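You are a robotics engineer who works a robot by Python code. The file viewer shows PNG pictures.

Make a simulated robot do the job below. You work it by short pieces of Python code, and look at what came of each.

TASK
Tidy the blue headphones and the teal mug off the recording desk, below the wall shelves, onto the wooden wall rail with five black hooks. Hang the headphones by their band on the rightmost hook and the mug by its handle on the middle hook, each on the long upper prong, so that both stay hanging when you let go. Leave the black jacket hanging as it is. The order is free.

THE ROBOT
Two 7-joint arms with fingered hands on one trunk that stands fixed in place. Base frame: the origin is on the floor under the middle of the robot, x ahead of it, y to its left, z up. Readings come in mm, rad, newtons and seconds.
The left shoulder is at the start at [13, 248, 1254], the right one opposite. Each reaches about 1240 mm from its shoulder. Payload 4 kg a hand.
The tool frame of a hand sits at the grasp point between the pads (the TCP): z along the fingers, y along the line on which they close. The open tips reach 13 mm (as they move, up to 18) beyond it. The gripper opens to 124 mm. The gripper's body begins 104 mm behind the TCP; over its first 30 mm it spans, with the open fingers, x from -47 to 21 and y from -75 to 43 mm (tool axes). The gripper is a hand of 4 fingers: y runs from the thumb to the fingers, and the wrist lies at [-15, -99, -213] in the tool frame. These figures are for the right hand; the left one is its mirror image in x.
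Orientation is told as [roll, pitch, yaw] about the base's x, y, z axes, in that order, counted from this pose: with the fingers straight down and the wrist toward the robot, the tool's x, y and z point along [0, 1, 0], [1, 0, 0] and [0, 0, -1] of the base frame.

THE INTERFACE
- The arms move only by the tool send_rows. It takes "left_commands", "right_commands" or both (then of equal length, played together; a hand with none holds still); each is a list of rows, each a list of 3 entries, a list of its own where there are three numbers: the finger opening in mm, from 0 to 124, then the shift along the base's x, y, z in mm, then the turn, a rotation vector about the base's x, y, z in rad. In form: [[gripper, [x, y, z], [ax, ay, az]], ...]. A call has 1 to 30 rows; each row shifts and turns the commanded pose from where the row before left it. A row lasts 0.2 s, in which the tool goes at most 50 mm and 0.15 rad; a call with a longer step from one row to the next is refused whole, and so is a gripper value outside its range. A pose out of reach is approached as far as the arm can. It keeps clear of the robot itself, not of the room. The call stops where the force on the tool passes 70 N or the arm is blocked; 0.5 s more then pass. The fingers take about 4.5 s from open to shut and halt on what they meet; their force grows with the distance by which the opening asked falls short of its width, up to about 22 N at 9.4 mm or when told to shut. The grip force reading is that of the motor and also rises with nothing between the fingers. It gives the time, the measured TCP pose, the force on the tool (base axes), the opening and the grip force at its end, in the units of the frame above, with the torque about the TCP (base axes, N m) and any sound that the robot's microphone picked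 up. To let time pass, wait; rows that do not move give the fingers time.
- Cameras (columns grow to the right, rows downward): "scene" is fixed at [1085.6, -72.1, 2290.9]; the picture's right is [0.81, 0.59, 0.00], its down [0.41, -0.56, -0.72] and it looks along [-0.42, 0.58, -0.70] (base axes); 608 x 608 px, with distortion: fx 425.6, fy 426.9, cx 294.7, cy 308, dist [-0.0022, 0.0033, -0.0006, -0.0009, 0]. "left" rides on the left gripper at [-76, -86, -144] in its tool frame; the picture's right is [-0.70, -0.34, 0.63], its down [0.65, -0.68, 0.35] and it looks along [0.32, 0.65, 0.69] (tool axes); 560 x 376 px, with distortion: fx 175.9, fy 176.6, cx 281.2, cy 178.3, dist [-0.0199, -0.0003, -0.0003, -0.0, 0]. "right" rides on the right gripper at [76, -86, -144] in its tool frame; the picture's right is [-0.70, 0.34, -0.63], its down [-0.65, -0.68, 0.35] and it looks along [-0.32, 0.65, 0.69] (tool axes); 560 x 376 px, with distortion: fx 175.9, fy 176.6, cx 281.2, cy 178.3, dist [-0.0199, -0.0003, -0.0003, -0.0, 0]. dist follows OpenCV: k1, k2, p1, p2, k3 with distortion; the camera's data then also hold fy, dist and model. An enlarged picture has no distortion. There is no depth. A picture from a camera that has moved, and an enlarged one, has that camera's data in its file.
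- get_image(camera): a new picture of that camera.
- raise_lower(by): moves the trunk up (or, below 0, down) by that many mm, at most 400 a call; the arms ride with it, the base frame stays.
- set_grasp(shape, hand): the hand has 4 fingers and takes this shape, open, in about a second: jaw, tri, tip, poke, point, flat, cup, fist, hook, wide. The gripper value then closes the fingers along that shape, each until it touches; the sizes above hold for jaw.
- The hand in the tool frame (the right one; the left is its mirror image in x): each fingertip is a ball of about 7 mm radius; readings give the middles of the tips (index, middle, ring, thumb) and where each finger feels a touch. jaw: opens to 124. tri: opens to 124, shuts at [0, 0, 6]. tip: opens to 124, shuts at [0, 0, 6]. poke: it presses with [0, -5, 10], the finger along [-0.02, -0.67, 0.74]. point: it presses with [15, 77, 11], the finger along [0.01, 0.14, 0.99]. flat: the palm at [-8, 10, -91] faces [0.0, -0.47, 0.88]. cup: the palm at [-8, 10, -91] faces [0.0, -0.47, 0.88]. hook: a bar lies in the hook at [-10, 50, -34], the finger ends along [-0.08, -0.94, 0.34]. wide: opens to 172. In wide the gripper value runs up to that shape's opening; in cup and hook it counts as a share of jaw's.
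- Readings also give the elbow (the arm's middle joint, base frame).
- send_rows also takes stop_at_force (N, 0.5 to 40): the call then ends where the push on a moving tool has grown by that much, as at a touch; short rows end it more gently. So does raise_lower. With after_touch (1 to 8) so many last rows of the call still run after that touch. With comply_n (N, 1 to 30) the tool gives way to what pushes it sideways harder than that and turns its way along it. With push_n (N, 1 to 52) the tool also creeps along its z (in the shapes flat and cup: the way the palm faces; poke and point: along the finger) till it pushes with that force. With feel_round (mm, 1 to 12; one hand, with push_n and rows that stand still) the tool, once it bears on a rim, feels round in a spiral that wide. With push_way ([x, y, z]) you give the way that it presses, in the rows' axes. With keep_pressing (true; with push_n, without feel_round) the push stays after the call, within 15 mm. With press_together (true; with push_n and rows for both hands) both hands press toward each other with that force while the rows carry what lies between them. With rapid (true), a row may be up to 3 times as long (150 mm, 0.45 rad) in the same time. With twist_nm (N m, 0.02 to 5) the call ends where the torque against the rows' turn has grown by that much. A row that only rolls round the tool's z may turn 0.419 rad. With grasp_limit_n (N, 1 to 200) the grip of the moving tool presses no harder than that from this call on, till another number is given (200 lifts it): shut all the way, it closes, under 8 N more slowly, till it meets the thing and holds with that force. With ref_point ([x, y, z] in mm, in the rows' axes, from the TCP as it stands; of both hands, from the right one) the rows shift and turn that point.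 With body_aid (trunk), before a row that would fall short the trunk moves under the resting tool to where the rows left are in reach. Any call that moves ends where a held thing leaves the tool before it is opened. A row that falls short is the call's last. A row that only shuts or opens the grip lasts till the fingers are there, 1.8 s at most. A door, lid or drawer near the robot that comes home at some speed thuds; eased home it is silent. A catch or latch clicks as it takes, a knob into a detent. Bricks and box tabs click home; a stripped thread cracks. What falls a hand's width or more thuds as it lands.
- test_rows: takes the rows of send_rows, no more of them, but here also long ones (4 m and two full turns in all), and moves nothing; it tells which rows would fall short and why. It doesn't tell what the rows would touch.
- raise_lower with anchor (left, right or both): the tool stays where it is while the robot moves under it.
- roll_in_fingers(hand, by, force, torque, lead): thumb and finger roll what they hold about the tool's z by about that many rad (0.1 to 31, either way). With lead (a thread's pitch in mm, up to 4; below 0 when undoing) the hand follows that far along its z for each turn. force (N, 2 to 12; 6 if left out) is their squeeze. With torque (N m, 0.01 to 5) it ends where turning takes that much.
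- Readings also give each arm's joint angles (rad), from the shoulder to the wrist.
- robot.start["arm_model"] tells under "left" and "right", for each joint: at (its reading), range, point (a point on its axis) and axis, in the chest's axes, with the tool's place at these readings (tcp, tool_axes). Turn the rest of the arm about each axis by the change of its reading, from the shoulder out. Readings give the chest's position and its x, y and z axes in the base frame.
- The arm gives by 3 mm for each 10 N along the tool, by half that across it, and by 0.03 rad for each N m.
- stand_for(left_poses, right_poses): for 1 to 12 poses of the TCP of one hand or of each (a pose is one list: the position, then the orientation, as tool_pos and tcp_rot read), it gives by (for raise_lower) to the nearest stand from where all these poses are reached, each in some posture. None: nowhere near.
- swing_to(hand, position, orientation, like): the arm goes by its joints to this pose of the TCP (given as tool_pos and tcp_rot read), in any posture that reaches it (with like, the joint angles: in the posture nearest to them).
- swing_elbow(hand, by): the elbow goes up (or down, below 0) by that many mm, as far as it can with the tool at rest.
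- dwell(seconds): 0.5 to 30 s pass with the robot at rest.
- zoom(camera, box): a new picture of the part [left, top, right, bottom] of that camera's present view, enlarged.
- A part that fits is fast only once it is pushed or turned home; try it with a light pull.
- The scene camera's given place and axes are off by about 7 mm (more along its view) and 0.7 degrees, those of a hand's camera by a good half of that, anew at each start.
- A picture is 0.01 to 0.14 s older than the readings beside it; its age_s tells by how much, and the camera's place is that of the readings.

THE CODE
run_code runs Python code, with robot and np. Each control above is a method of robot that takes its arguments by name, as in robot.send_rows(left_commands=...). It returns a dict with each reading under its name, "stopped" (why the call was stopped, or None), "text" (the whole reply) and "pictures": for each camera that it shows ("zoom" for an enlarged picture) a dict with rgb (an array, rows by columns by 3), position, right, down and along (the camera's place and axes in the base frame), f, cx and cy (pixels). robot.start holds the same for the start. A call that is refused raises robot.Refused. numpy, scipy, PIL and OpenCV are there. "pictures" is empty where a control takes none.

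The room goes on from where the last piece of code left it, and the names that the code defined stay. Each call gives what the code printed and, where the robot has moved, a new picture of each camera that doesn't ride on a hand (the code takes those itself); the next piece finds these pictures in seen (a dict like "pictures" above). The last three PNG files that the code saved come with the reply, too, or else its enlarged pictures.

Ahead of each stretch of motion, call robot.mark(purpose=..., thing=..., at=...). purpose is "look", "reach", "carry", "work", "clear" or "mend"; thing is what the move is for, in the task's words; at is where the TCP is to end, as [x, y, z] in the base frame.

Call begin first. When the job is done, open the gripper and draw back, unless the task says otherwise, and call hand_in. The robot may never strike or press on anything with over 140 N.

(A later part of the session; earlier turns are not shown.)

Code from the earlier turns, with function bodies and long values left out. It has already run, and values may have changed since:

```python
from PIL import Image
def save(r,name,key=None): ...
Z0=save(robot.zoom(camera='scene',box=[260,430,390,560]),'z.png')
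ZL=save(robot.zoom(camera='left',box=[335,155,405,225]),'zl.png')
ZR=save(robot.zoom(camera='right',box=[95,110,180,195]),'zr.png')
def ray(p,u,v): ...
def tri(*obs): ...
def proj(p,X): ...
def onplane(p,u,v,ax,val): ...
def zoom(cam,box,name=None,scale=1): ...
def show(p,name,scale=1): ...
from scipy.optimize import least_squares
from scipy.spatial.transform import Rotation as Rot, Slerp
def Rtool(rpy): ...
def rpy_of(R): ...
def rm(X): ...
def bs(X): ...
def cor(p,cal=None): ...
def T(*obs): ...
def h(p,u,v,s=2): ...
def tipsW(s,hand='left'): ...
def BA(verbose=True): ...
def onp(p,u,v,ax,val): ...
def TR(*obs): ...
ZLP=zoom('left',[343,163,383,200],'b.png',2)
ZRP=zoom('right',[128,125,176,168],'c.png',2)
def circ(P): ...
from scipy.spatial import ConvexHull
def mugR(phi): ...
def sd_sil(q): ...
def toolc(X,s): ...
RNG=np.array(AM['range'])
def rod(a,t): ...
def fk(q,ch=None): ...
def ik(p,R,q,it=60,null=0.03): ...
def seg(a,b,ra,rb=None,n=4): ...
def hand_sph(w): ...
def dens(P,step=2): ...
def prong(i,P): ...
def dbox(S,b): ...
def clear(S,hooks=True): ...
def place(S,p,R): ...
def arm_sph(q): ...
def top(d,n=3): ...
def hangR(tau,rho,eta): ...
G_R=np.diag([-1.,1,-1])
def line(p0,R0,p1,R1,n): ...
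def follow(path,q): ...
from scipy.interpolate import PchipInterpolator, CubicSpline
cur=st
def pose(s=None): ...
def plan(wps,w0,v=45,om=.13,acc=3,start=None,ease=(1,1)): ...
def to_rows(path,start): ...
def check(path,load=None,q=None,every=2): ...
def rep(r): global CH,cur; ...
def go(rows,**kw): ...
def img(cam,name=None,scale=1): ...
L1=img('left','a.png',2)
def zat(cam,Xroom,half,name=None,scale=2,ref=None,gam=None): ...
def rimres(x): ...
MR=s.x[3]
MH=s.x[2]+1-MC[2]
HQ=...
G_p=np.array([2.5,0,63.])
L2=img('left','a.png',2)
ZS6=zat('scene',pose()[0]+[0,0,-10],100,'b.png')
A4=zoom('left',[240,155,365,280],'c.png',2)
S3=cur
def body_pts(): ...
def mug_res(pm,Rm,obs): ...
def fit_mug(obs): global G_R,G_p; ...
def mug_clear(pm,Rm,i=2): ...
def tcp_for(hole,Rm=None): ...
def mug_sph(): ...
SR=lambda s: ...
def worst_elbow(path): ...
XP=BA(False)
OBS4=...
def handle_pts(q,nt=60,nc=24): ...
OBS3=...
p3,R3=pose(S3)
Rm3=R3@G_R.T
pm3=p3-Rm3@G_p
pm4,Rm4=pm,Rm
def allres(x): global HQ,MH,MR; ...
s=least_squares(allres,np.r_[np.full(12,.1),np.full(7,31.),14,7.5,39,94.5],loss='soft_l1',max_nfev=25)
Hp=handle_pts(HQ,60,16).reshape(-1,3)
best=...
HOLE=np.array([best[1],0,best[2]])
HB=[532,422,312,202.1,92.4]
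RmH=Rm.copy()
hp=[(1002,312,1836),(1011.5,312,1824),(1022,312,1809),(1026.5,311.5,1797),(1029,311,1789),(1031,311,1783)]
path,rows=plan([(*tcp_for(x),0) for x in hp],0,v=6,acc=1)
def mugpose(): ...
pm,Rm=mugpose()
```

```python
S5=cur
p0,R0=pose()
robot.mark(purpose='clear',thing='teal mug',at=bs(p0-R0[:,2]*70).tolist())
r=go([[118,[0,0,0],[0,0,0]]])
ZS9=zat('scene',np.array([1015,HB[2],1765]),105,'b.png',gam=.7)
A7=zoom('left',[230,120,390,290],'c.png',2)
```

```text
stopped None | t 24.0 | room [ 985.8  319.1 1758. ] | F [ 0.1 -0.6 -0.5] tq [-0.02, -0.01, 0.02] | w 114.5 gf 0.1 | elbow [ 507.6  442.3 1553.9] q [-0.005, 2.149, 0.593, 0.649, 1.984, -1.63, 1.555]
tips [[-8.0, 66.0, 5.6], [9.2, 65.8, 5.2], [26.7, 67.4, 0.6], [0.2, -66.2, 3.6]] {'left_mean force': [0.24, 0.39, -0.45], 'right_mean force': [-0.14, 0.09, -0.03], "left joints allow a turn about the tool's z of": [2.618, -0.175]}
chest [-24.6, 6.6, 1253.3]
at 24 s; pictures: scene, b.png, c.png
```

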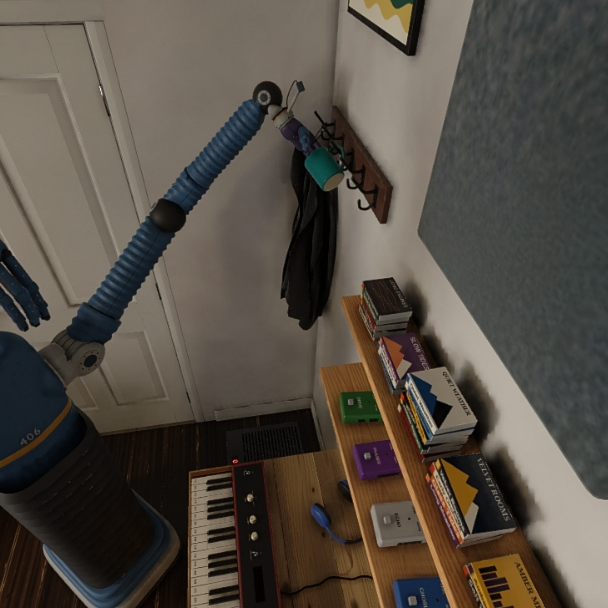

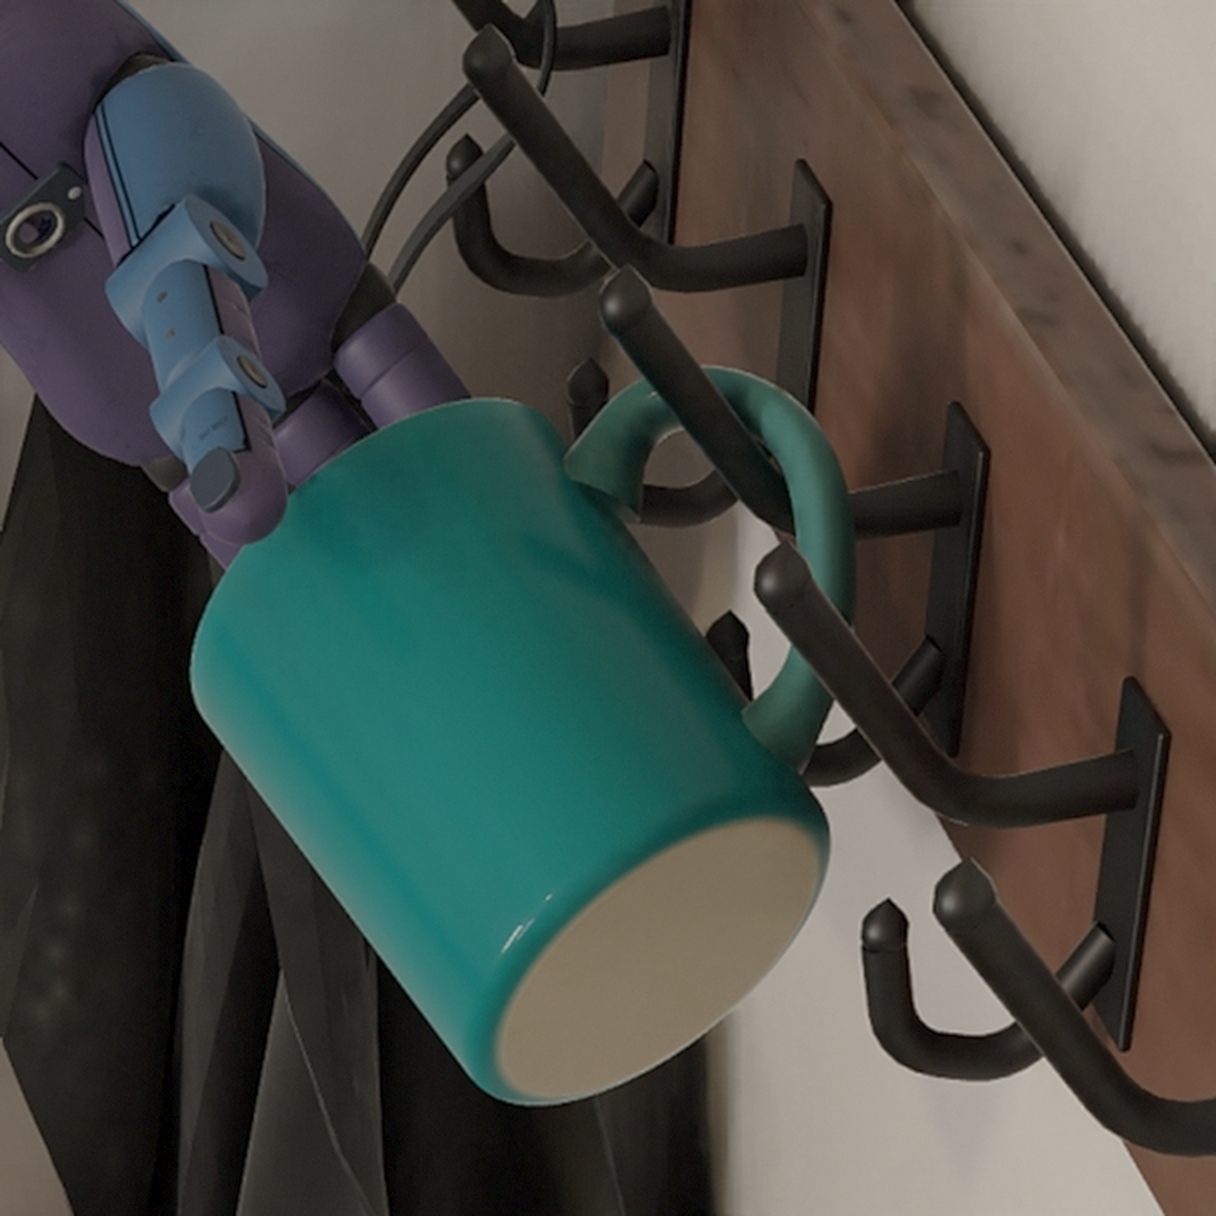

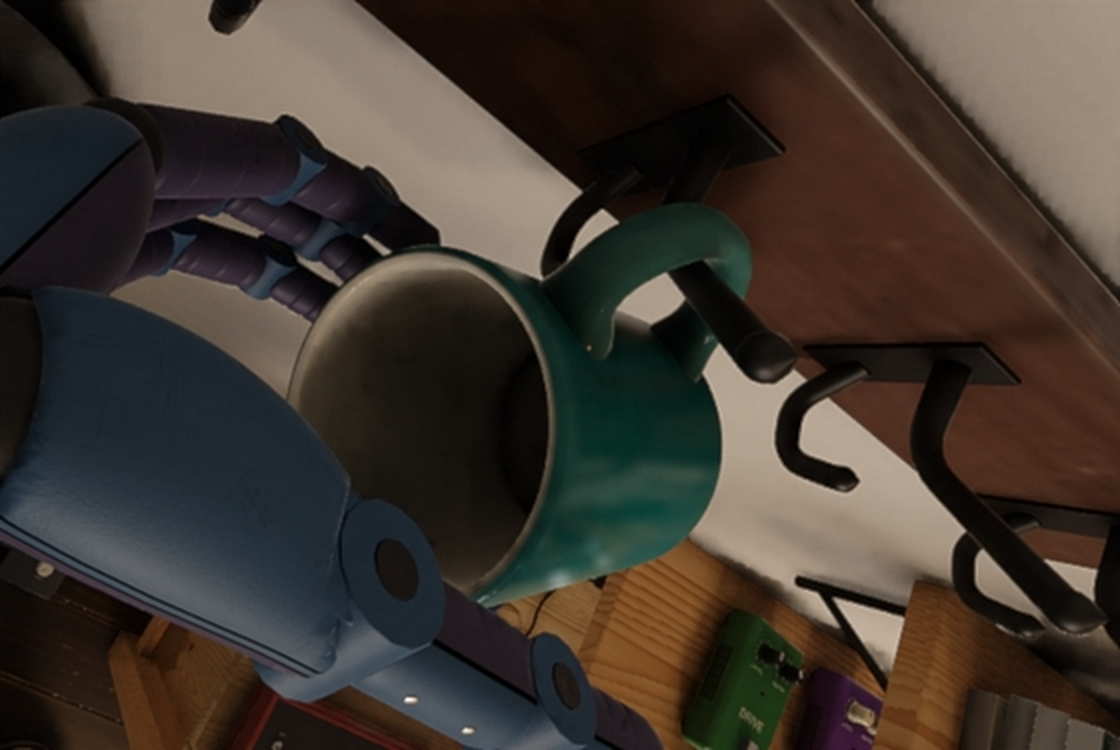

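```python
G_keep=(G_p.copy(),G_R.copy())
pmF,RmF=fit_mug([(A7,2,[(289,390),(315,315),(370,262),(425,246),(490,262),(630,315),(712,390),(721,450),(705,515),(665,555),(580,582),(500,603)],[(600,234),(650,208),(700,203),(740,228),(751,270),(620,305),(660,276)]),
(ZS9,2,[(191,670),(210,595),(340,452),(420,410),(490,398),(280,830),(400,985),(500,1096),(560,1103),(680,1055),(790,950),(829,840),(660,578),(700,635)],[(610,402),(720,365),(790,398),(840,470),(856,570),(830,710),(652,450),(785,665)])])
ZSP=zat('scene',np.array([970,-325,810]),90,'a.png',gam=.7)
for n,o in {'nearjoin':[h(ZLP,731,247),h(ZRP,725,553),(Z0,311,453)],'farjoin':[h(ZLP,294,443),h(ZRP,445,200)],'nearbb':[h(ZLP,592,107),h(ZRP,880,436),(Z0,397,516)],'farbb':[h(ZLP,272,277),h(ZRP,660,178)]}.items(): print(n,*TR(*o))
for q,n in((ZLP,'b.png'),(ZRP,'c.png')):
    Image.fromarray((255*(q['rgb']/255)**.6).astype(np.uint8)).resize((1120,750),Image.LANCZOS).save(n)
```

```text
rms 0.66 G_p [ 1.6 -6.1 70.8] rot deg [-7.3  3.6 -1.2] hole in tool [-51.5   8.7  10.1] hole in room [1031.8  310.5 1783.4]
nearjoin [ 917.1 -334.   821.2] [1.1 1.4 0.6]
farjoin [1050.8 -264.   811.2] [0.2 0.2]
nearbb [ 966.3 -383.7  822.5] [0.6 1.2 0.6]
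farbb [1070.6 -326.5  808.6] [1. 1.]
at 24 s; pictures: a.png, b.png, c.png
```

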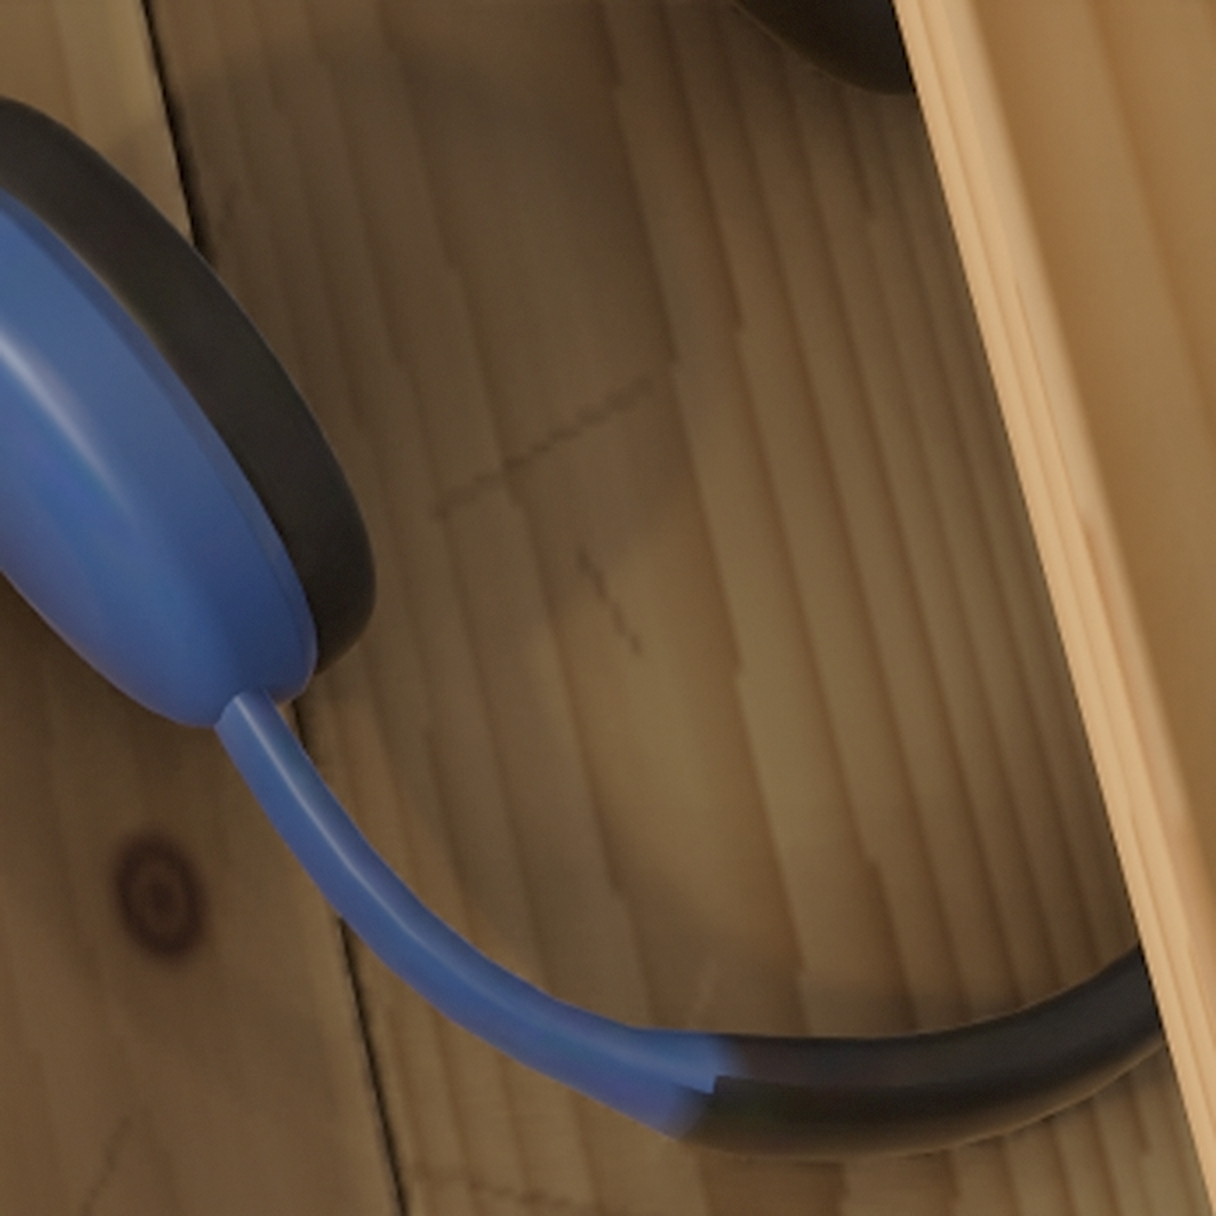

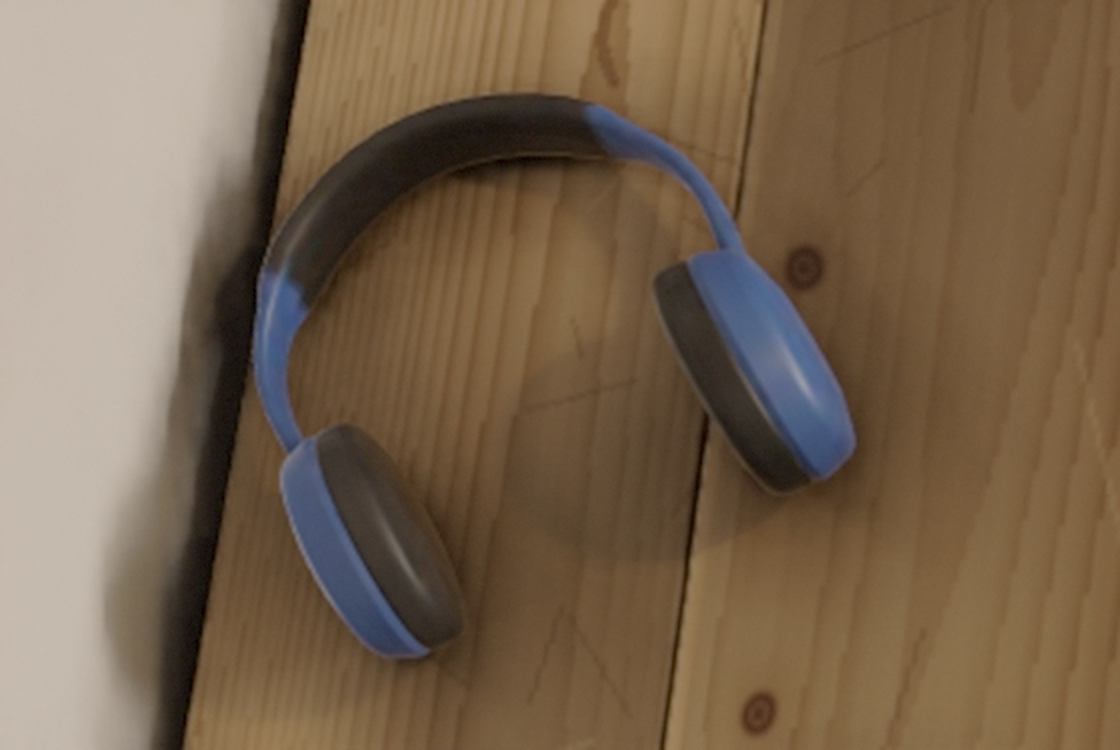

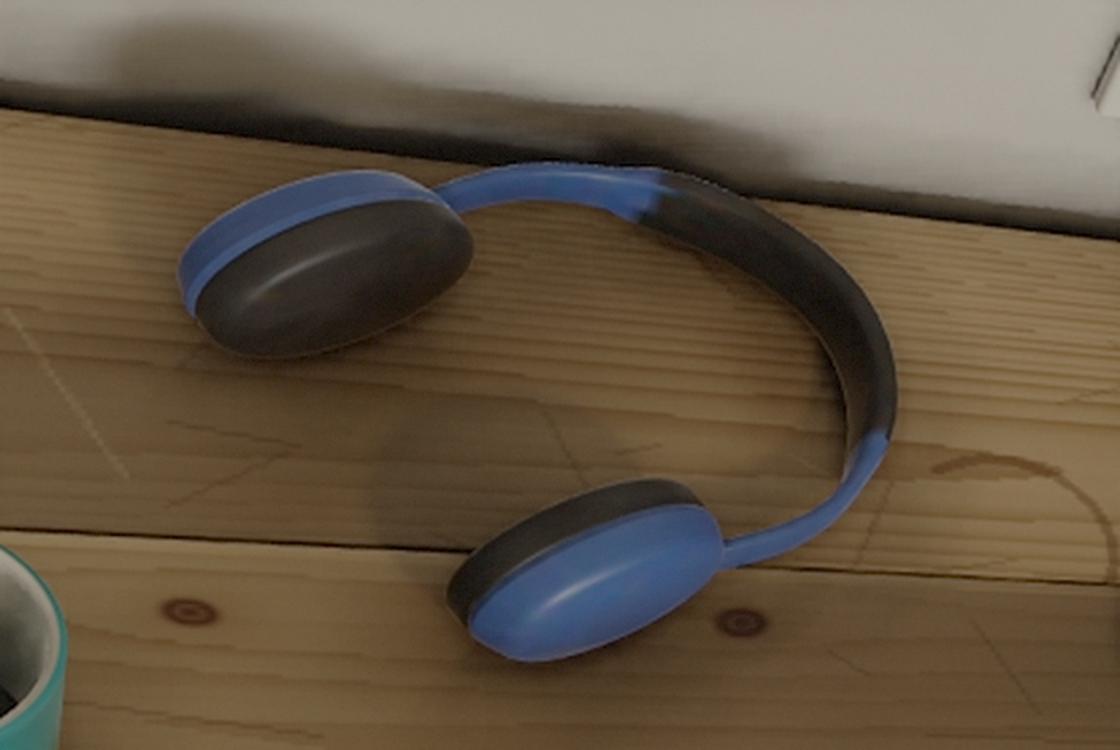

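```python
sp=lambda v,e:np.sign(v)*np.abs(v)**e
def band_c(q,th):
    Ax,Ay,ex=q[:3];rr=(np.abs(np.sin(th)/Ax)**ex+np.abs(np.cos(th)/Ay)**ex)**(-1/ex)
    return np.stack([rr*np.sin(th),rr*np.cos(th)],-1)
def band_pts(q,nt=37,nc=16):
    w,t,w2,t2=q[3:7];th=np.linspace(-np.pi/2,np.pi/2,nt);c=band_c(q,th)
    tg=band_c(q,th+1e-3)-band_c(q,th-1e-3);tg/=np.linalg.norm(tg,axis=1)[:,None];n=np.stack([-tg[:,1],tg[:,0]],1)
    a=np.degrees(np.abs(th));ww=np.interp(a,[0,45,90],[w,q[12],w2]);tt=np.interp(a,[0,45,55,90],[t,t,t2,t2])
    s=np.linspace(0,2*np.pi,nc,endpoint=False)
    xy=c[:,None]+n[:,None]*(tt[:,None]/2*sp(np.cos(s),.6))[...,None]
    return np.concatenate([xy,(ww[:,None]/2*sp(np.sin(s),.6))[...,None]],-1)
def cup_pts(q,sg):
    cx,cy,tx,ry,rz=q[7:12];u,v=np.meshgrid(np.linspace(-np.pi/2,np.pi/2,11),np.linspace(0,2*np.pi,32,endpoint=False))
    k=sp(np.cos(u),.5);return np.stack([sg*cx+tx*sp(np.sin(u),.7),cy+ry*k*np.cos(v),rz*k*np.sin(v)],-1).reshape(-1,3)
def hp_res(ph,Rh,q,obs):
    P=band_pts(q);r=[]
    for p,s,pts in obs:
        pc=cor(p);sc=np.dot(bs(ph)-pc['position'],pc['along'])/pc['f'];pts=(np.array(pts)+.5)/s-.5
        uv=proj(pc,bs(ph+P.reshape(-1,3)@Rh.T)).reshape(P.shape[0],-1,2)
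        hs=[np.vstack([uv[i],uv[i+1]]) for i in range(len(uv)-1)]+[proj(pc,bs(ph+cup_pts(q,sg)@Rh.T)) for sg in(-1,1)]
        best=np.full(len(pts),1e9)
        for H_ in hs:
            E=ConvexHull(H_).equations;best=np.minimum(best,(pts@E[:,:2].T+E[:,2]).max(1))
        r.append(best*sc)
    return np.concatenate(r)
OBH=[(ZSP,2,[(80,140),(200,255),(300,400),(375,580),(345,650),(80,662),(180,725),(330,785),(400,875),(500,965),(600,1016),(800,1037),(920,1034),(1030,1005),(1120,960),(270,815),(350,930),(460,1025),(570,1087),(740,1152),(860,1160),(980,1135),(1100,1085)]),
(ZLP,2,[(256,350),(262,280),(300,205),(360,143),(440,103),(530,93),(600,105),(670,145),(715,195),(290,370),(335,265),(400,198),(470,163),(550,154),(620,158),(700,205),(655,280),(700,257),(790,305),(835,375),(855,440),(785,492),(735,450),(680,360),(281,480),(340,424),(390,465),(440,545),(464,620),(400,659),(350,620),(300,540)]),
(ZRP,2,[(480,175),(560,162),(660,169),(750,200),(830,260),(880,330),(897,400),(865,490),(800,545),(500,203),(570,203),(680,240),(760,285),(820,345),(846,420),(835,490),(780,525),(178,275),(230,205),(310,174),(390,171),(473,245),(430,305),(350,345),(260,358),(205,330),(446,595),(490,535),(570,492),(660,477),(712,515),(680,603),(600,647),(520,660),(470,635)]),
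(Z0,1,[(238,370),(262,340),(300,363),(250,405),(275,436),(362,260),(385,231),(375,295),(405,327)])]
yh=np.array([.47,-.88,0]);yh/=np.linalg.norm(yh);Rh0=np.array([np.cross(yh,[0,0,-1]),yh,[0,0,-1]]).T
ZD=XP['knot'][2]
def f(x):
    ph=x[:3];Rh=Rot.from_rotvec(x[3:6]/80).as_matrix()@Rh0;q=x[6:]
    low=[(ph+P@Rh.T)[:,2].min()-ZD for P in(band_pts(q).reshape(-1,3),cup_pts(q,1),cup_pts(q,-1))]
    return np.r_[hp_res(ph,Rh,q,OBH),np.array(low)*.7,(q[2]-2)*2,(q[8]+q[10]-3)*.2]
s=least_squares(f,np.r_[984,-299,812,.1,.1,.1,76,90,2,28,9,12,5,66,-36,16,40,32,27],loss='soft_l1',max_nfev=40)
PH=s.x[:3];RHd=Rot.from_rotvec(s.x[3:6]/80).as_matrix()@Rh0;PQ=s.x[6:]
print(PH,np.round(RHd,3).tolist(),PQ,np.sqrt(np.mean(s.fun**2)),s.fun[-5:])
for a in range(-60,61,15): print(a,PH+RHd@np.r_[band_c(PQ,np.radians(a)),0])
print('wall at desk', rm(XP['sh1b']))
print('console',*TR(h(L1,268,203),h(L2,194,155)),*TR(h(L1,492,174),h(L2,448,128)),*TR(h(L1,330,84),h(L2,256,17)))
print('cable',onp(ZL,250,14,2,ZD+3),onp(ZL,300,19,2,ZD+3),onp(ZL,200,6,2,ZD+3),onp(ZR,520,95,0,1075))
```

```text
[ 983.1 -297.9  814.3] [[0.857, 0.509, -0.073], [0.515, -0.849, 0.122], [-0.0, -0.143, -0.99]] [ 77.3  93.1   2.1  34.5  10.4  13.9   5.2  63.3 -42.2  18.2  41.9  37.8  27.5] 1.008726191650803 [ 0.4 -0.6 -0.6  0.2 -0.7]
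-60 [ 943.4 -368.6  808.5]
-45 [ 962.1 -380.   805.7]
-30 [ 984.2 -386.5  803.3]
-15 [1008.  -385.8  801.6]
0 [1030.5 -376.9  801.1]
15 [1048.9 -361.2  801.6]
30 [1060.7 -340.6  803.3]
45 [1065.3 -318.   805.7]
60 [1064.  -296.2  808.5]
wall at desk [1095.4 -100.8 1360.6]
console [1087.  -685.8 1090.2] [1. 1.] [ 833.2 -666.2  863.9] [1.8 1.8] [ 895.9 -722.3 1093.8] [0.5 0.5]
cable [ 989.4 -481.1  786.3] [ 927.  -470.3  786.3] [1057.4 -497.4  786.3] [1075.  -499.8  905.4]
at 24 s; pictures: none, as the robot has not moved
```

```python
def hand_sph(w):
    ty=w/2+7;d=69-ty;S=[]
    for xk,xt,dz in((-8,-7,0),(14,9,0),(35,26,-5)):
        m=(xk,31,-94);p=((xk+xt)/2,66-.45*d+(6 if xk==14 else 0),-49+dz+.13*d);q=(xt,70-.77*d,-18+dz+.06*d);t=(xt,ty,5+dz)
        S+=seg(m,p,12,11,6)+seg(p,q,11,9)+seg(q,t,9,7.5)
    S+=seg((0,-25,-115),(0,-43+.3*d,-62),17,13)+seg((0,-43+.3*d,-62),(0,-59+.65*d,-22),14,11)+seg((0,-59+.65*d,-22),(0,-ty,6),11,8)
    for x in(-3,14,30): S+=seg((x,-45,-150),(x,20,-103),20,16,5)
    S+=seg((15,-62,-165),(15,-99,-213),37,54,3)+seg((-78,-90,-150),(0,-75,-178),24,12,5)+seg((-80,-100,-175),(0,-85,-190),12,12,5)
    return np.array(S)
def grasp_h(thd,tilt=5,dz=-3):
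    th=np.radians(thd);c=band_c(PQ,th);tg=band_c(PQ,th+1e-3)-band_c(PQ,th-1e-3);tg/=np.linalg.norm(tg)
    R=np.array([[tg[0],tg[1],0],[-tg[1],tg[0],0],[0,0,1]]).T@rod([0,1,0],np.radians(tilt))
    return np.r_[c,dz],R
RHh=np.array([[0,1,0],[0,0,1],[1,0,0.]]).T
APX=np.array([0,PQ[1]-PQ[4]/2,0])
for thd in(-18,-22,-25,-28,-32):
    gp,gR=grasp_h(thd);out=[]
    for ap in[(1010,1842),(1045,1825),(1055,1790)]:
        ph=np.array([ap[0],HB[4],ap[1]])-RHh@APX
        out.append(top(clear(place(hand_sph(10),ph+RHh@gp,RHh@gR)),2))
    print(thd,gp,out,top(clear(place(hand_sph(50),ph+RHh@gp,RHh@gR)),2))
gp,gR=grasp_h(-27);pP=PH+RHd@gp;RP=RHd@gR;print(pP,np.round(RP,2).tolist())
p0,R0=pose()
MUGP=np.vstack([body_pts()]+[np.c_[body_pts()[144:216,:2],np.full(72,z)] for z in range(10,95,6)]+[handle_pts(HQ,20,8).reshape(-1,3)])@RmF.T+pmF
def dmug(S): return (np.linalg.norm(S[:,None,:3]-MUGP,axis=2)-S[:,3:]).min()
sl=Slerp([0,1],Rot.from_matrix([R0,RP]));SR=lambda s:sl(s).as_matrix()
wps=[(p0-R0[:,2]*35+[-3,0,0],R0,118),(p0-R0[:,2]*68+[-35,0,-8],R0,116),(np.array([855,320,1720]),SR(.1),105),(np.array([825,160,1560]),SR(.42),88),(np.array([820,-40,1230]),SR(.82),65),(np.array([905,-255,985]),SR(.98),52),(pP-RP[:,2]*70,RP,48)]
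path,rows=plan(wps,118,v=45,om=.13,acc=4)
print(len(rows));qP=check(path)
print([round(dmug(place(hand_sph(g),p,R))) for p,R,g in [(p0,R0,118)]+path[:12]]);print(worst_elbow(path))
print(robot.test_rows(left_commands=to_rows(path[::2]+path[-1:]+[(pP,RP,48)],(p0,R0)))['text'])
```

```text
-18 [-28.4  87.3  -3. ] ['hook5 12, rail 57', 'hook5 6, rail 21', 'hook5 6, rail 11'] hook5 1, rail 11
-22 [-34.1  84.4  -3. ] ['hook5 15, rail 56', 'hook5 10, rail 21', 'hook5 11, rail 11'] hook5 4, rail 11
-25 [-38.2  82.   -3. ] ['hook5 18, rail 56', 'hook5 13, rail 21', 'rail 11, hook5 13'] hook5 6, rail 11
-28 [-42.1  79.3  -3. ] ['hook5 21, rail 56', 'hook5 16, rail 21', 'rail 11, hook5 16'] hook5 8, rail 11
-32 [-47.   75.3  -3. ] ['hook5 25, rail 56', 'hook5 20, rail 21', 'rail 11, hook5 19'] hook5 11, rail 11
[ 989.1 -387.4  805.9] [[1.0, -0.08, 0.01], [-0.08, -0.99, 0.12], [0.0, -0.12, -0.99]]
37
0 [ 984.3  327.1 1761.7] hand: hook2 16, hook3 31 | arm: hook1 127, hook2 127  | e 0 [-0.0, 2.2, 0.6, 0.6, 2.0, -1.6, 1.5]
2 [ 963.1  363.7 1772.4] hand: hook2 21, jack1 27 | arm: side 98, hook1 143  | e 0 [0.0, 2.2, 0.6, 0.6, 2.0, -1.7, 1.5]
4 [ 894.7  363.9 1759.7] hand: jack1 50, jack2 84 | arm: side 83, jack1 190  | e 0 [0.3, 2.0, 0.6, 0.9, 1.9, -1.7, 1.6]
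6 [ 852.1  312.  1712.5] hand: jack2 78, jack1 105 | arm: side 54, jack1 182  | e 0 [0.4, 1.9, 0.6, 1.2, 1.8, -1.7, 1.6]
8 [ 838.5  264.4 1668.8] hand: jack2 97, hook3 140 | arm: side 55, jack1 163  | e 0 [0.4, 1.8, 0.6, 1.3, 1.8, -1.7, 1.4]
10 [ 830.3  219.6 1626. ] hand: jack2 121, jack1 148 | arm: side 60, jack2 149  | e 0 [0.4, 1.7, 0.6, 1.4, 1.9, -1.7, 1.2]
12 [ 825.8  175.2 1578.2] hand: jack2 128, jack1 154 | arm: side 67, jack2 127  | e 0 [0.4, 1.7, 0.5, 1.5, 1.9, -1.6, 1.0]
14 [ 823.7  131.3 1520.4] hand: jack2 125, jack1 177 | arm: side 73, jack2 125  | e 0 [0.3, 1.7, 0.5, 1.5, 2.0, -1.5, 0.8]
16 [ 822.2   91.5 1454.3] hand: jack2 151, sh1 160 | arm: side 78, jack3 136  | e 0 [0.2, 1.6, 0.5, 1.6, 2.0, -1.5, 0.5]
18 [ 821.1   51.3 1381.1] hand: sh1 115, wall 183 | arm: side 83, jack3 127  | e 0 [0.1, 1.7, 0.4, 1.7, 2.1, -1.4, 0.3]
20 [ 820.3    7.7 1303.5] hand: sh1 67, wall 189 | arm: side 94, jack3 138  | e 0 [-0.0, 1.7, 0.4, 1.7, 2.1, -1.2, 0.0]
22 [ 820.   -40.8 1228.9] hand: sh1 48, wall 189 | arm: side 123, sh1 135  | e 0 [-0.2, 1.8, 0.4, 1.8, 2.2, -1.1, -0.2]
24 [ 829.6  -94.6 1158.7] hand: sh1 51, wall 180 | arm: sh1 70, jack3 172  | e 0 [-0.5, 1.9, 0.5, 1.7, 2.2, -0.9, -0.4]
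26 [ 852.2 -150.1 1092.8] hand: sh1 3, wall 160 | arm: sh1 9, wall 166  | e 0 [-0.7, 2.1, 0.6, 1.7, 2.3, -0.8, -0.5]
28 [ 881.2 -207.5 1031.1] hand: sh1 31, wall 134 | arm: sh1 27, wall 140  | e 0 [-1.0, 2.2, 0.7, 1.5, 2.3, -0.8, -0.7]
30 [ 911.4 -268.1  973.2] hand: sh1 86, wall 105 | arm: sh1 47, wall 111  | e 0 [-1.1, 2.4, 0.6, 1.3, 2.6, -0.7, -0.9]
32 [ 947.1 -331.1  921.3] hand: wall 71, desk 116 | arm: sh1 60, wall 130  | e 69 [-1.1, 2.4, 0.6, 1.4, 2.6, -0.6, -0.9]
34 [ 975.5 -376.   888.6] hand: wall 43, desk 84 | arm: sh1 66, wall 135  | e 126 [-1.1, 2.4, 0.5, 1.4, 2.6, -0.5, -0.9]
36 [ 988.1 -395.5  875.4] hand: wall 31, desk 70 | arm: sh1 68, wall 137  | e 151 [-1.1, 2.4, 0.5, 1.4, 2.6, -0.5, -0.9]
[11, 14, 15, 19, 35, 31, 39, 50, 56, 64, 73, 84, 96]
[437.2 433.  444.3 476.8 521.4 549.6 563.8 570.5 573.9 574.9 574.1 571.9 568.5 564.2 559.4 554.  547.7 540.2 531.1 520.2 507.4 492.5 475.  453.8 428.7 400.7
 370.3 337.9 303.7 267.8 229.8 188.1 141.6  99.6  63.6  36.2  20.9]
left hand would fall short: row 17, 18, 19, 20, 21 (row 17: joint 1, 5 at its end (1 is at the shoulder); short by 23.0 mm and 0.0 rad; another posture of the arm reaches the last pose; with body_aid the robot looks for a place from which the rows are in reach)
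left fingertips at the last pose, as now bent (base frame): [[1008.0, 371.0, 792.0], [1021.0, 382.0, 792.0], [1035.0, 392.0, 797.0], [930.0, 477.0, 809.0]]
at 24 s; pictures: scene
```

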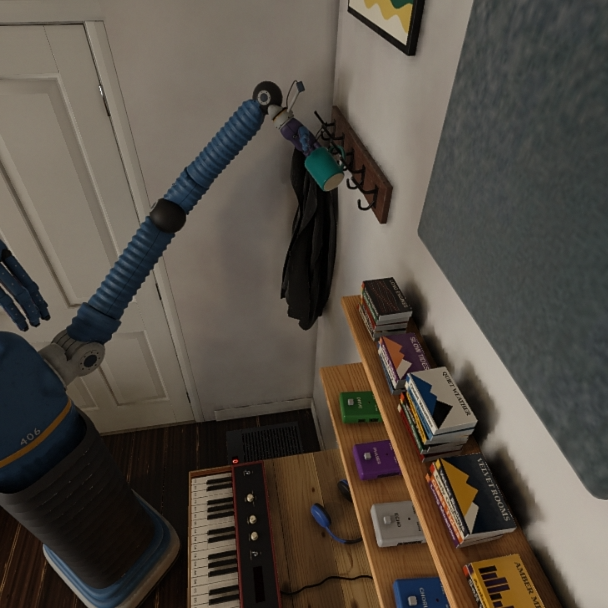

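```python
rng=np.random.default_rng(0)
def sols(p,R,n=60):
    out=[]
    for _ in range(n):
        q,e=ik(p,R,RNG[:,0]+(RNG[:,1]-RNG[:,0])*rng.random(7),it=80,null=0)
        if e<1: out.append(q)
    return sorted(out,key=lambda q:(q[5]>0,q[2]))
for q in sols(pP,RP): print(np.round(q,2).tolist(),fk(q)[2][3])
print()
phH=np.array([1055,HB[4],1790])-RHh@APX;pK=phH+RHh@gp;RK=RHh@gR
for q in sols(pK,RK,50): print(np.round(q,2).tolist(),fk(q)[2][3])
```

```text
[1.24, 0.5, -1.2, 0.57, 1.67, -1.09, -0.97] [ 660.2    6.6 1109.1]
[1.23, 0.5, -1.16, 0.57, 1.64, -1.1, -0.97] [ 659.     5.9 1106. ]
[1.23, 0.5, -1.15, 0.57, 1.63, -1.11, -0.97] [ 658.5    5.8 1104.6]
[1.15, 0.45, -0.81, 0.57, 1.33, -1.2, -0.98] [ 645.    -4.1 1076.3]
[1.09, 0.37, -0.42, 0.57, 0.98, -1.3, -1.03] [ 625.2  -25.7 1050.6]
[1.07, 0.22, 0.13, 0.57, 0.48, -1.4, -1.15] [ 594.1  -71.7 1035.4]
[1.5, 0.02, 2.17, 0.57, -1.48, -1.15, -1.62] [ 581.3 -166.3 1191.6]
[1.55, 0.44, -2.39, 0.57, -0.29, 0.86, 1.94] [ 666.5  -30.  1210.5]
[1.39, 0.52, -1.75, 0.57, -0.96, 0.96, 2.11] [ 671.1    1.6 1159.5]
[1.09, 0.37, -0.4, 0.57, -2.17, 1.3, 2.11] [ 624.5  -26.8 1049.9]
[1.07, 0.3, -0.17, 0.57, -2.39, 1.35, 2.06] [ 610.9  -45.3 1039.9]
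[1.06, 0.23, 0.09, 0.57, -2.63, 1.4, 2.0] [ 596.2  -68.  1035.3]
[1.31, -0.02, 1.46, 0.57, 2.34, 1.34, 1.61] [ 559.1 -170.5 1119.7]

[2.91, 1.15, -2.42, 1.47, 0.07, -0.55, 0.83] [ 574.3  438.8 1473.1]
[2.29, 1.25, -1.56, 1.47, 0.2, -0.59, 0.36] [ 632.9  404.4 1382.5]
[1.73, 1.17, -0.77, 1.47, 0.28, -0.65, -0.03] [ 674.1  342.1 1313.5]
[1.73, 1.16, -0.76, 1.47, 0.28, -0.65, -0.03] [ 674.7  340.7 1312.4]
[1.67, 1.14, -0.67, 1.47, 0.29, -0.66, -0.09] [ 680.   328.  1302.8]
[1.57, 1.07, -0.49, 1.47, 0.3, -0.68, -0.22] [ 690.3  297.6 1283.5]
[1.57, 1.06, -0.47, 1.47, 0.31, -0.68, -0.24] [ 691.2  294.8 1281.9]
[1.56, 1.06, -0.46, 1.47, 0.31, -0.69, -0.25] [ 692.2  291.1 1279.9]
[1.53, 1.02, -0.39, 1.47, 0.31, -0.7, -0.31] [ 695.9  276.3 1272.3]
[1.49, 0.96, -0.27, 1.47, 0.32, -0.72, -0.42] [ 701.8  245.  1259.3]
[1.45, 0.85, -0.11, 1.47, 0.32, -0.76, -0.58] [ 706.7  196.  1245.3]
[1.45, 0.8, -0.05, 1.47, 0.31, -0.78, -0.66] [ 707.4  172.9 1241.2]
[1.5, 0.48, 0.31, 1.47, 0.26, -0.88, -1.12] [ 686.2   20.5 1250.9]
[-0.07, 2.11, 0.41, 1.47, -0.02, -0.55, 1.13] [ 536.4  439.9 1528.7]
[-0.09, 2.08, 0.46, 1.47, -0.0, -0.55, 1.07] [ 543.9  440.8 1517.9]
[-0.39, 1.94, 0.96, 1.47, 0.12, -0.56, 0.67] [ 594.7  431.9 1442.2]
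at 24 s; pictures: none, as the robot has not moved
```

```python
import time
qn=np.array(cur['left_joint angles'])
def mk(m1,s1,m2,s2_,m3):
    return [(p0-R0[:,2]*35+[-4,0,0],R0,118),(p0-R0[:,2]*66+[-38,0,-6],R0,116),(np.array([850,315,1715]),SR(.08),105),(np.array(m1,float),SR(s1),88),(np.array(m2,float),SR(s2_),65),(np.array(m3,float),SR(.97),52),(pP-RP[:,2]*70+[-6,10,0],RP,48)]
t0=time.time()
for args in [((810,150,1500),.3,(790,-20,1150),.6,(880,-260,960)),((800,140,1480),.2,(780,-30,1100),.5,(880,-260,950)),((800,130,1500),.3,(760,-100,1200),.6,(860,-290,970)),((800,110,1520),.25,(770,-150,1230),.55,(860,-310,980)),((810,130,1500),.2,(790,-100,1180),.45,(870,-300,970))]:
    path,rows=plan(mk(*args),118,v=45,om=.13,acc=4)
    o=follow([(p,R) for p,R,g in path],qn);Q=np.array([q for q,_ in o])
    cl={}
    for (p,R,g),q in list(zip(path,Q))[4:]:
        for k,v in clear(np.vstack([place(hand_sph(g),p,R),arm_sph(q)]),False).items(): cl[k]=min(cl.get(k,1e9),v)
    print(args,len(rows),'err %.0f'%max(e for _,e in o),'minq2 %.2f'%Q[:,1].min(),'maxdq %.2f'%np.abs(np.diff(Q,axis=0)).max(),np.round(Q[-1],2).tolist(),top(cl,4),'worst elbow %.0f'%worst_elbow(path).max())
    print('   ',robot.test_rows(left_commands=to_rows(path[::2]+path[-1:]+[(pP,RP,48)],(p0,R0)))['text'].split('\n')[0])
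print(time.time()-t0)
qa=np.array([0.35,1.95,0.6,1.05,1.85,-1.7,1.6]);qb=ik(np.array([860,-250,980.]),RP,[1.2,.6,-1,1.2,1.7,-1,-.9])[0];print(qb)
for s_ in np.linspace(0,1,11):
    q=qa+(qb-qa)*s_;x,R,P,_=fk(q);print(x,P[3],top(clear(np.vstack([place(hand_sph(100),x,R),arm_sph(q)])),3))
```

```text
((810, 150, 1500), 0.3, (790, -20, 1150), 0.6, (880, -260, 960)) 37 err 0 minq2 0.48 maxdq 0.23 [1.13, 0.48, -0.67, 0.73, 1.21, -1.32, -0.88] wall 37, side 48, jack1 51, sh1 65 worst elbow 604
    every row is in reach
((800, 140, 1480), 0.2, (780, -30, 1100), 0.5, (880, -260, 950)) 40 err 0 minq2 0.48 maxdq 0.23 [1.13, 0.48, -0.66, 0.73, 1.2, -1.32, -0.88] wall 37, side 47, jack1 52, desk 70 worst elbow 619
    every row is in reach
((800, 130, 1500), 0.3, (760, -100, 1200), 0.6, (860, -290, 970)) 37 err 0 minq2 0.50 maxdq 0.23 [1.15, 0.5, -0.75, 0.73, 1.27, -1.3, -0.87] wall 37, side 48, jack1 51, sh1 53 worst elbow 602
    every row is in reach
((800, 110, 1520), 0.25, (770, -150, 1230), 0.55, (860, -310, 980)) 38 err 0 minq2 0.52 maxdq 0.27 [1.17, 0.52, -0.83, 0.73, 1.34, -1.27, -0.86] wall 37, sh1 39, side 48, jack1 51 worst elbow 597
    every row is in reach
((810, 130, 1500), 0.2, (790, -100, 1180), 0.45, (870, -300, 970)) 40 err 0 minq2 0.50 maxdq 0.23 [1.15, 0.5, -0.74, 0.73, 1.26, -1.3, -0.87] wall 37, side 48, sh1 49, jack1 52 worst elbow 607
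    every row is in reach
2.947871685028076
[ 1.2  1.  -1.1  1.5  1.6 -1.2 -0.4]
[ 873.5  334.5 1749.8] [ 493.2  533.9 1463.3] side 64, jack1 82, jack2 88
[ 922.9  339.  1651.7] [ 511.2  543.2 1413.8] jack2 8, jack1 40, side 55
[ 963.3  323.6 1549.4] [ 531.1  543.1 1364.8] jack2 -26, jack1 18, side 55
[ 992.9  288.7 1447.4] [ 552.6  533.4 1317.9] jack2 -64, jack1 -7, wall 23
[1010.4  235.9 1350. ] [ 575.   514.7 1274.7] jack2 -15, jack3 -3, wall -2
[1015.   168.2 1260.6] [ 597.9  487.4 1236.6] jack3 -14, wall -12, jack2 37
[1006.6   89.6 1181.8] [ 620.2  452.6 1204.7] wall -7, jack3 39, jack2 115
[ 985.7    4.2 1114.7] [ 641.3  411.2 1180.1] wall 16, jack3 92, sh1 119
[ 953.3  -83.5 1059.5] [ 660.4  364.6 1163.3] wall 56, sh1 80, jack3 137
[ 910.8 -169.4 1015.2] [ 676.6  314.2 1154.7] sh1 49, wall 102, jack3 167
[ 860. -250.  980.] [ 689.3  261.4 1154.3] sh1 82, kb 135, wall 159
at 24 s; pictures: scene
```

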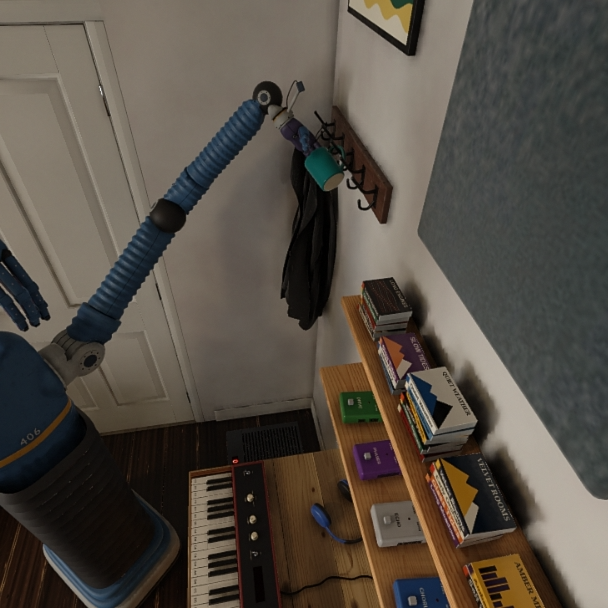

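```python
wps=mk((815,140,1500),.3,(790,-25,1150),.6,(880,-260,960));wps[2]=(np.array([858,312,1715]),SR(.08),108)
path,rows=plan(wps,118,v=45,om=.13,acc=4)
o=follow([(p,R) for p,R,g in path],qn);print(len(rows),max(e for _,e in o),max(fk(q)[2][3][1] for q,_ in o),worst_elbow(path).max(),[round(dmug(place(hand_sph(g),p,R))) for p,R,g in path[:9]])
txt=robot.test_rows(left_commands=to_rows(path[::2]+path[-1:]+[(pP,RP,48)],(p0,R0)))['text'];print(txt)
if txt.startswith('every') and max(e for _,e in o)<1:
    k=max(6,len(rows)-30)
    robot.mark(purpose='clear',thing='teal mug',at=bs(path[k-1][0]).tolist())
    r=go(rows[:k]);print(np.round(o[k-1][0],2).tolist())
    ZS10=zat('scene',np.array([1015,HB[2],1765]),105,'b.png',gam=.7)
    L6=img('left','a.png',2)
```

```text
37 0.030558617866049114 547.5888030768508 598.7053333362398 [14, 15, 17, 34, 29, 37, 54, 70, 89]
every row is in reach
left fingertips at the last pose, as now bent (base frame): [[1008.0, 371.0, 792.0], [1021.0, 382.0, 792.0], [1035.0, 392.0, 797.0], [930.0, 476.0, 809.0]]
stopped None | t 25.9 | room [ 854.6  307.2 1706.4] | F [0.5 0.5 0.1] tq [0.04, 0.01, 0.05] | w 107.8 gf 0.0 | elbow [ 498.2  542.1 1431. ] q [0.431, 1.887, 0.564, 1.223, 1.791, -1.752, 1.655]
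tips [[-7.6, 61.1, 5.0], [8.8, 60.9, 5.0], [25.7, 61.9, -0.5], [0.0, -60.8, 3.2]] {"left joints allow a turn about the tool's z of": [3.142, -0.873]}
chest [-25.0, 6.9, 1253.4]
[0.43, 1.88, 0.55, 1.22, 1.8, -1.74, 1.65]
at 26 s; pictures: scene, b.png, a.png
```

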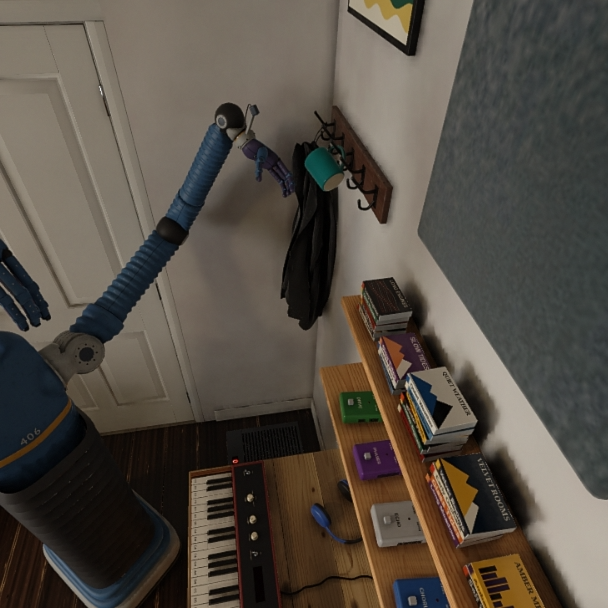

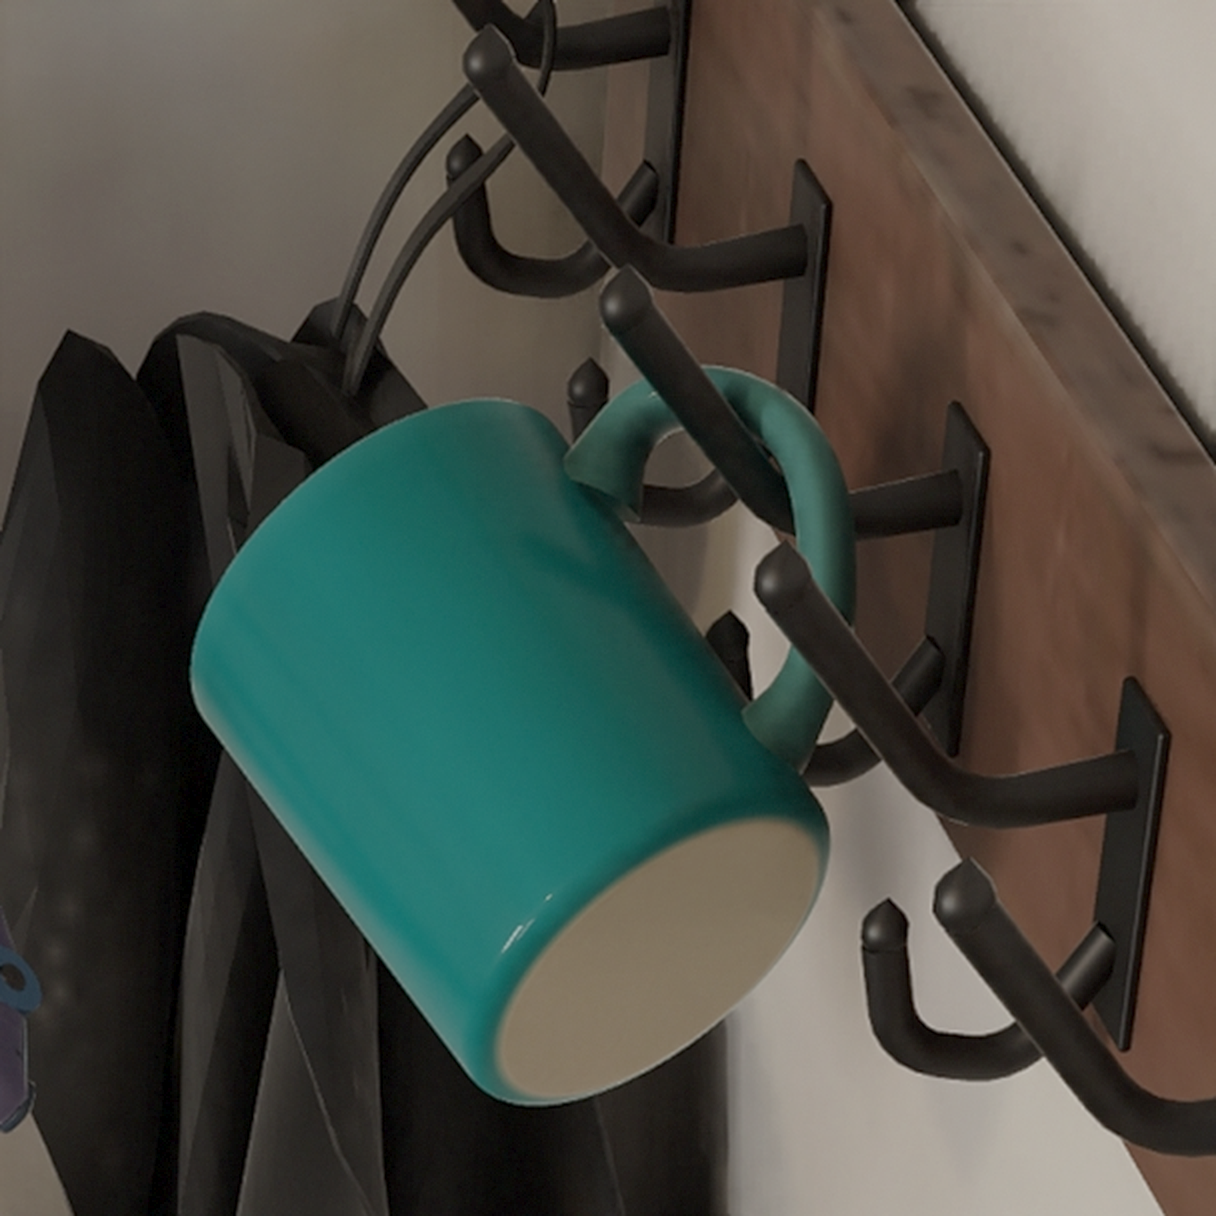

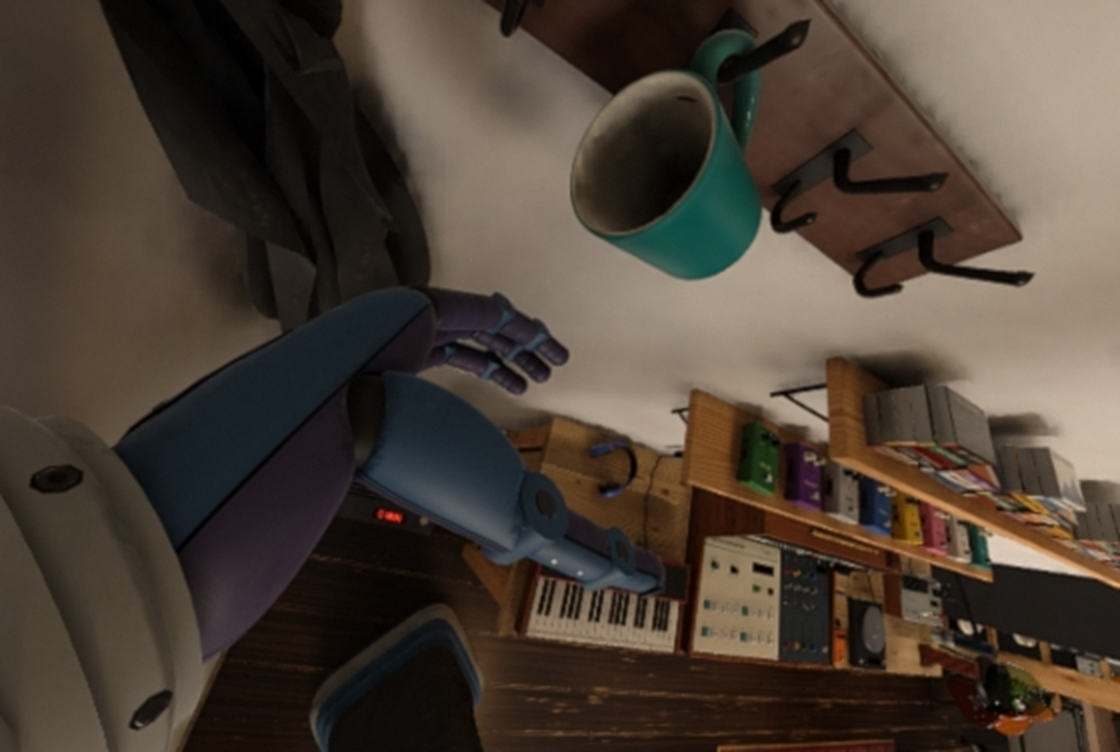

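```python
A8=zoom('left',[375,55,530,160],'c.png',2)
br=TR(h(L1,268,76),h(L6,672,411));print('bracket foot',*br)
bf=br[0];BR=dens(np.array([bf,[940,bf[1],1335]]),10)
o=follow([(p,R) for p,R,g in path[k:]],np.array(cur['left_joint angles']))
dm=min((np.linalg.norm(S[:,None,:3]-BR,axis=2)-S[:,3:]).min() for S in [np.vstack([place(hand_sph(g),p,R),arm_sph(q)]) for (p,R,g),(q,_) in zip(path[k:],o)]);print('bracket clearance',dm)
txt=robot.test_rows(left_commands=rows[k:])['text'];print(txt)
if dm>45 and txt.startswith('every'):
    robot.mark(purpose='reach',thing='blue headphones',at=bs(pP).tolist())
    r=go(rows[k:]);print(path[-1][0])
    L7=img('left','a.png',2)
    ZS11=zat('scene',np.array([970,-350,850]),110,'b.png',gam=.7)
```

```text
bracket foot [ 967.7 -251.6 1135.2] [148.5 148.5]
bracket clearance -35.79120714263335
every row is in reach
left fingertips at the last pose, as now bent (base frame): [[999.0, 372.0, 862.0], [1012.0, 383.0, 862.0], [1026.0, 392.0, 867.0], [927.0, 470.0, 877.0]]
at 26 s; pictures: scene, c.png
```

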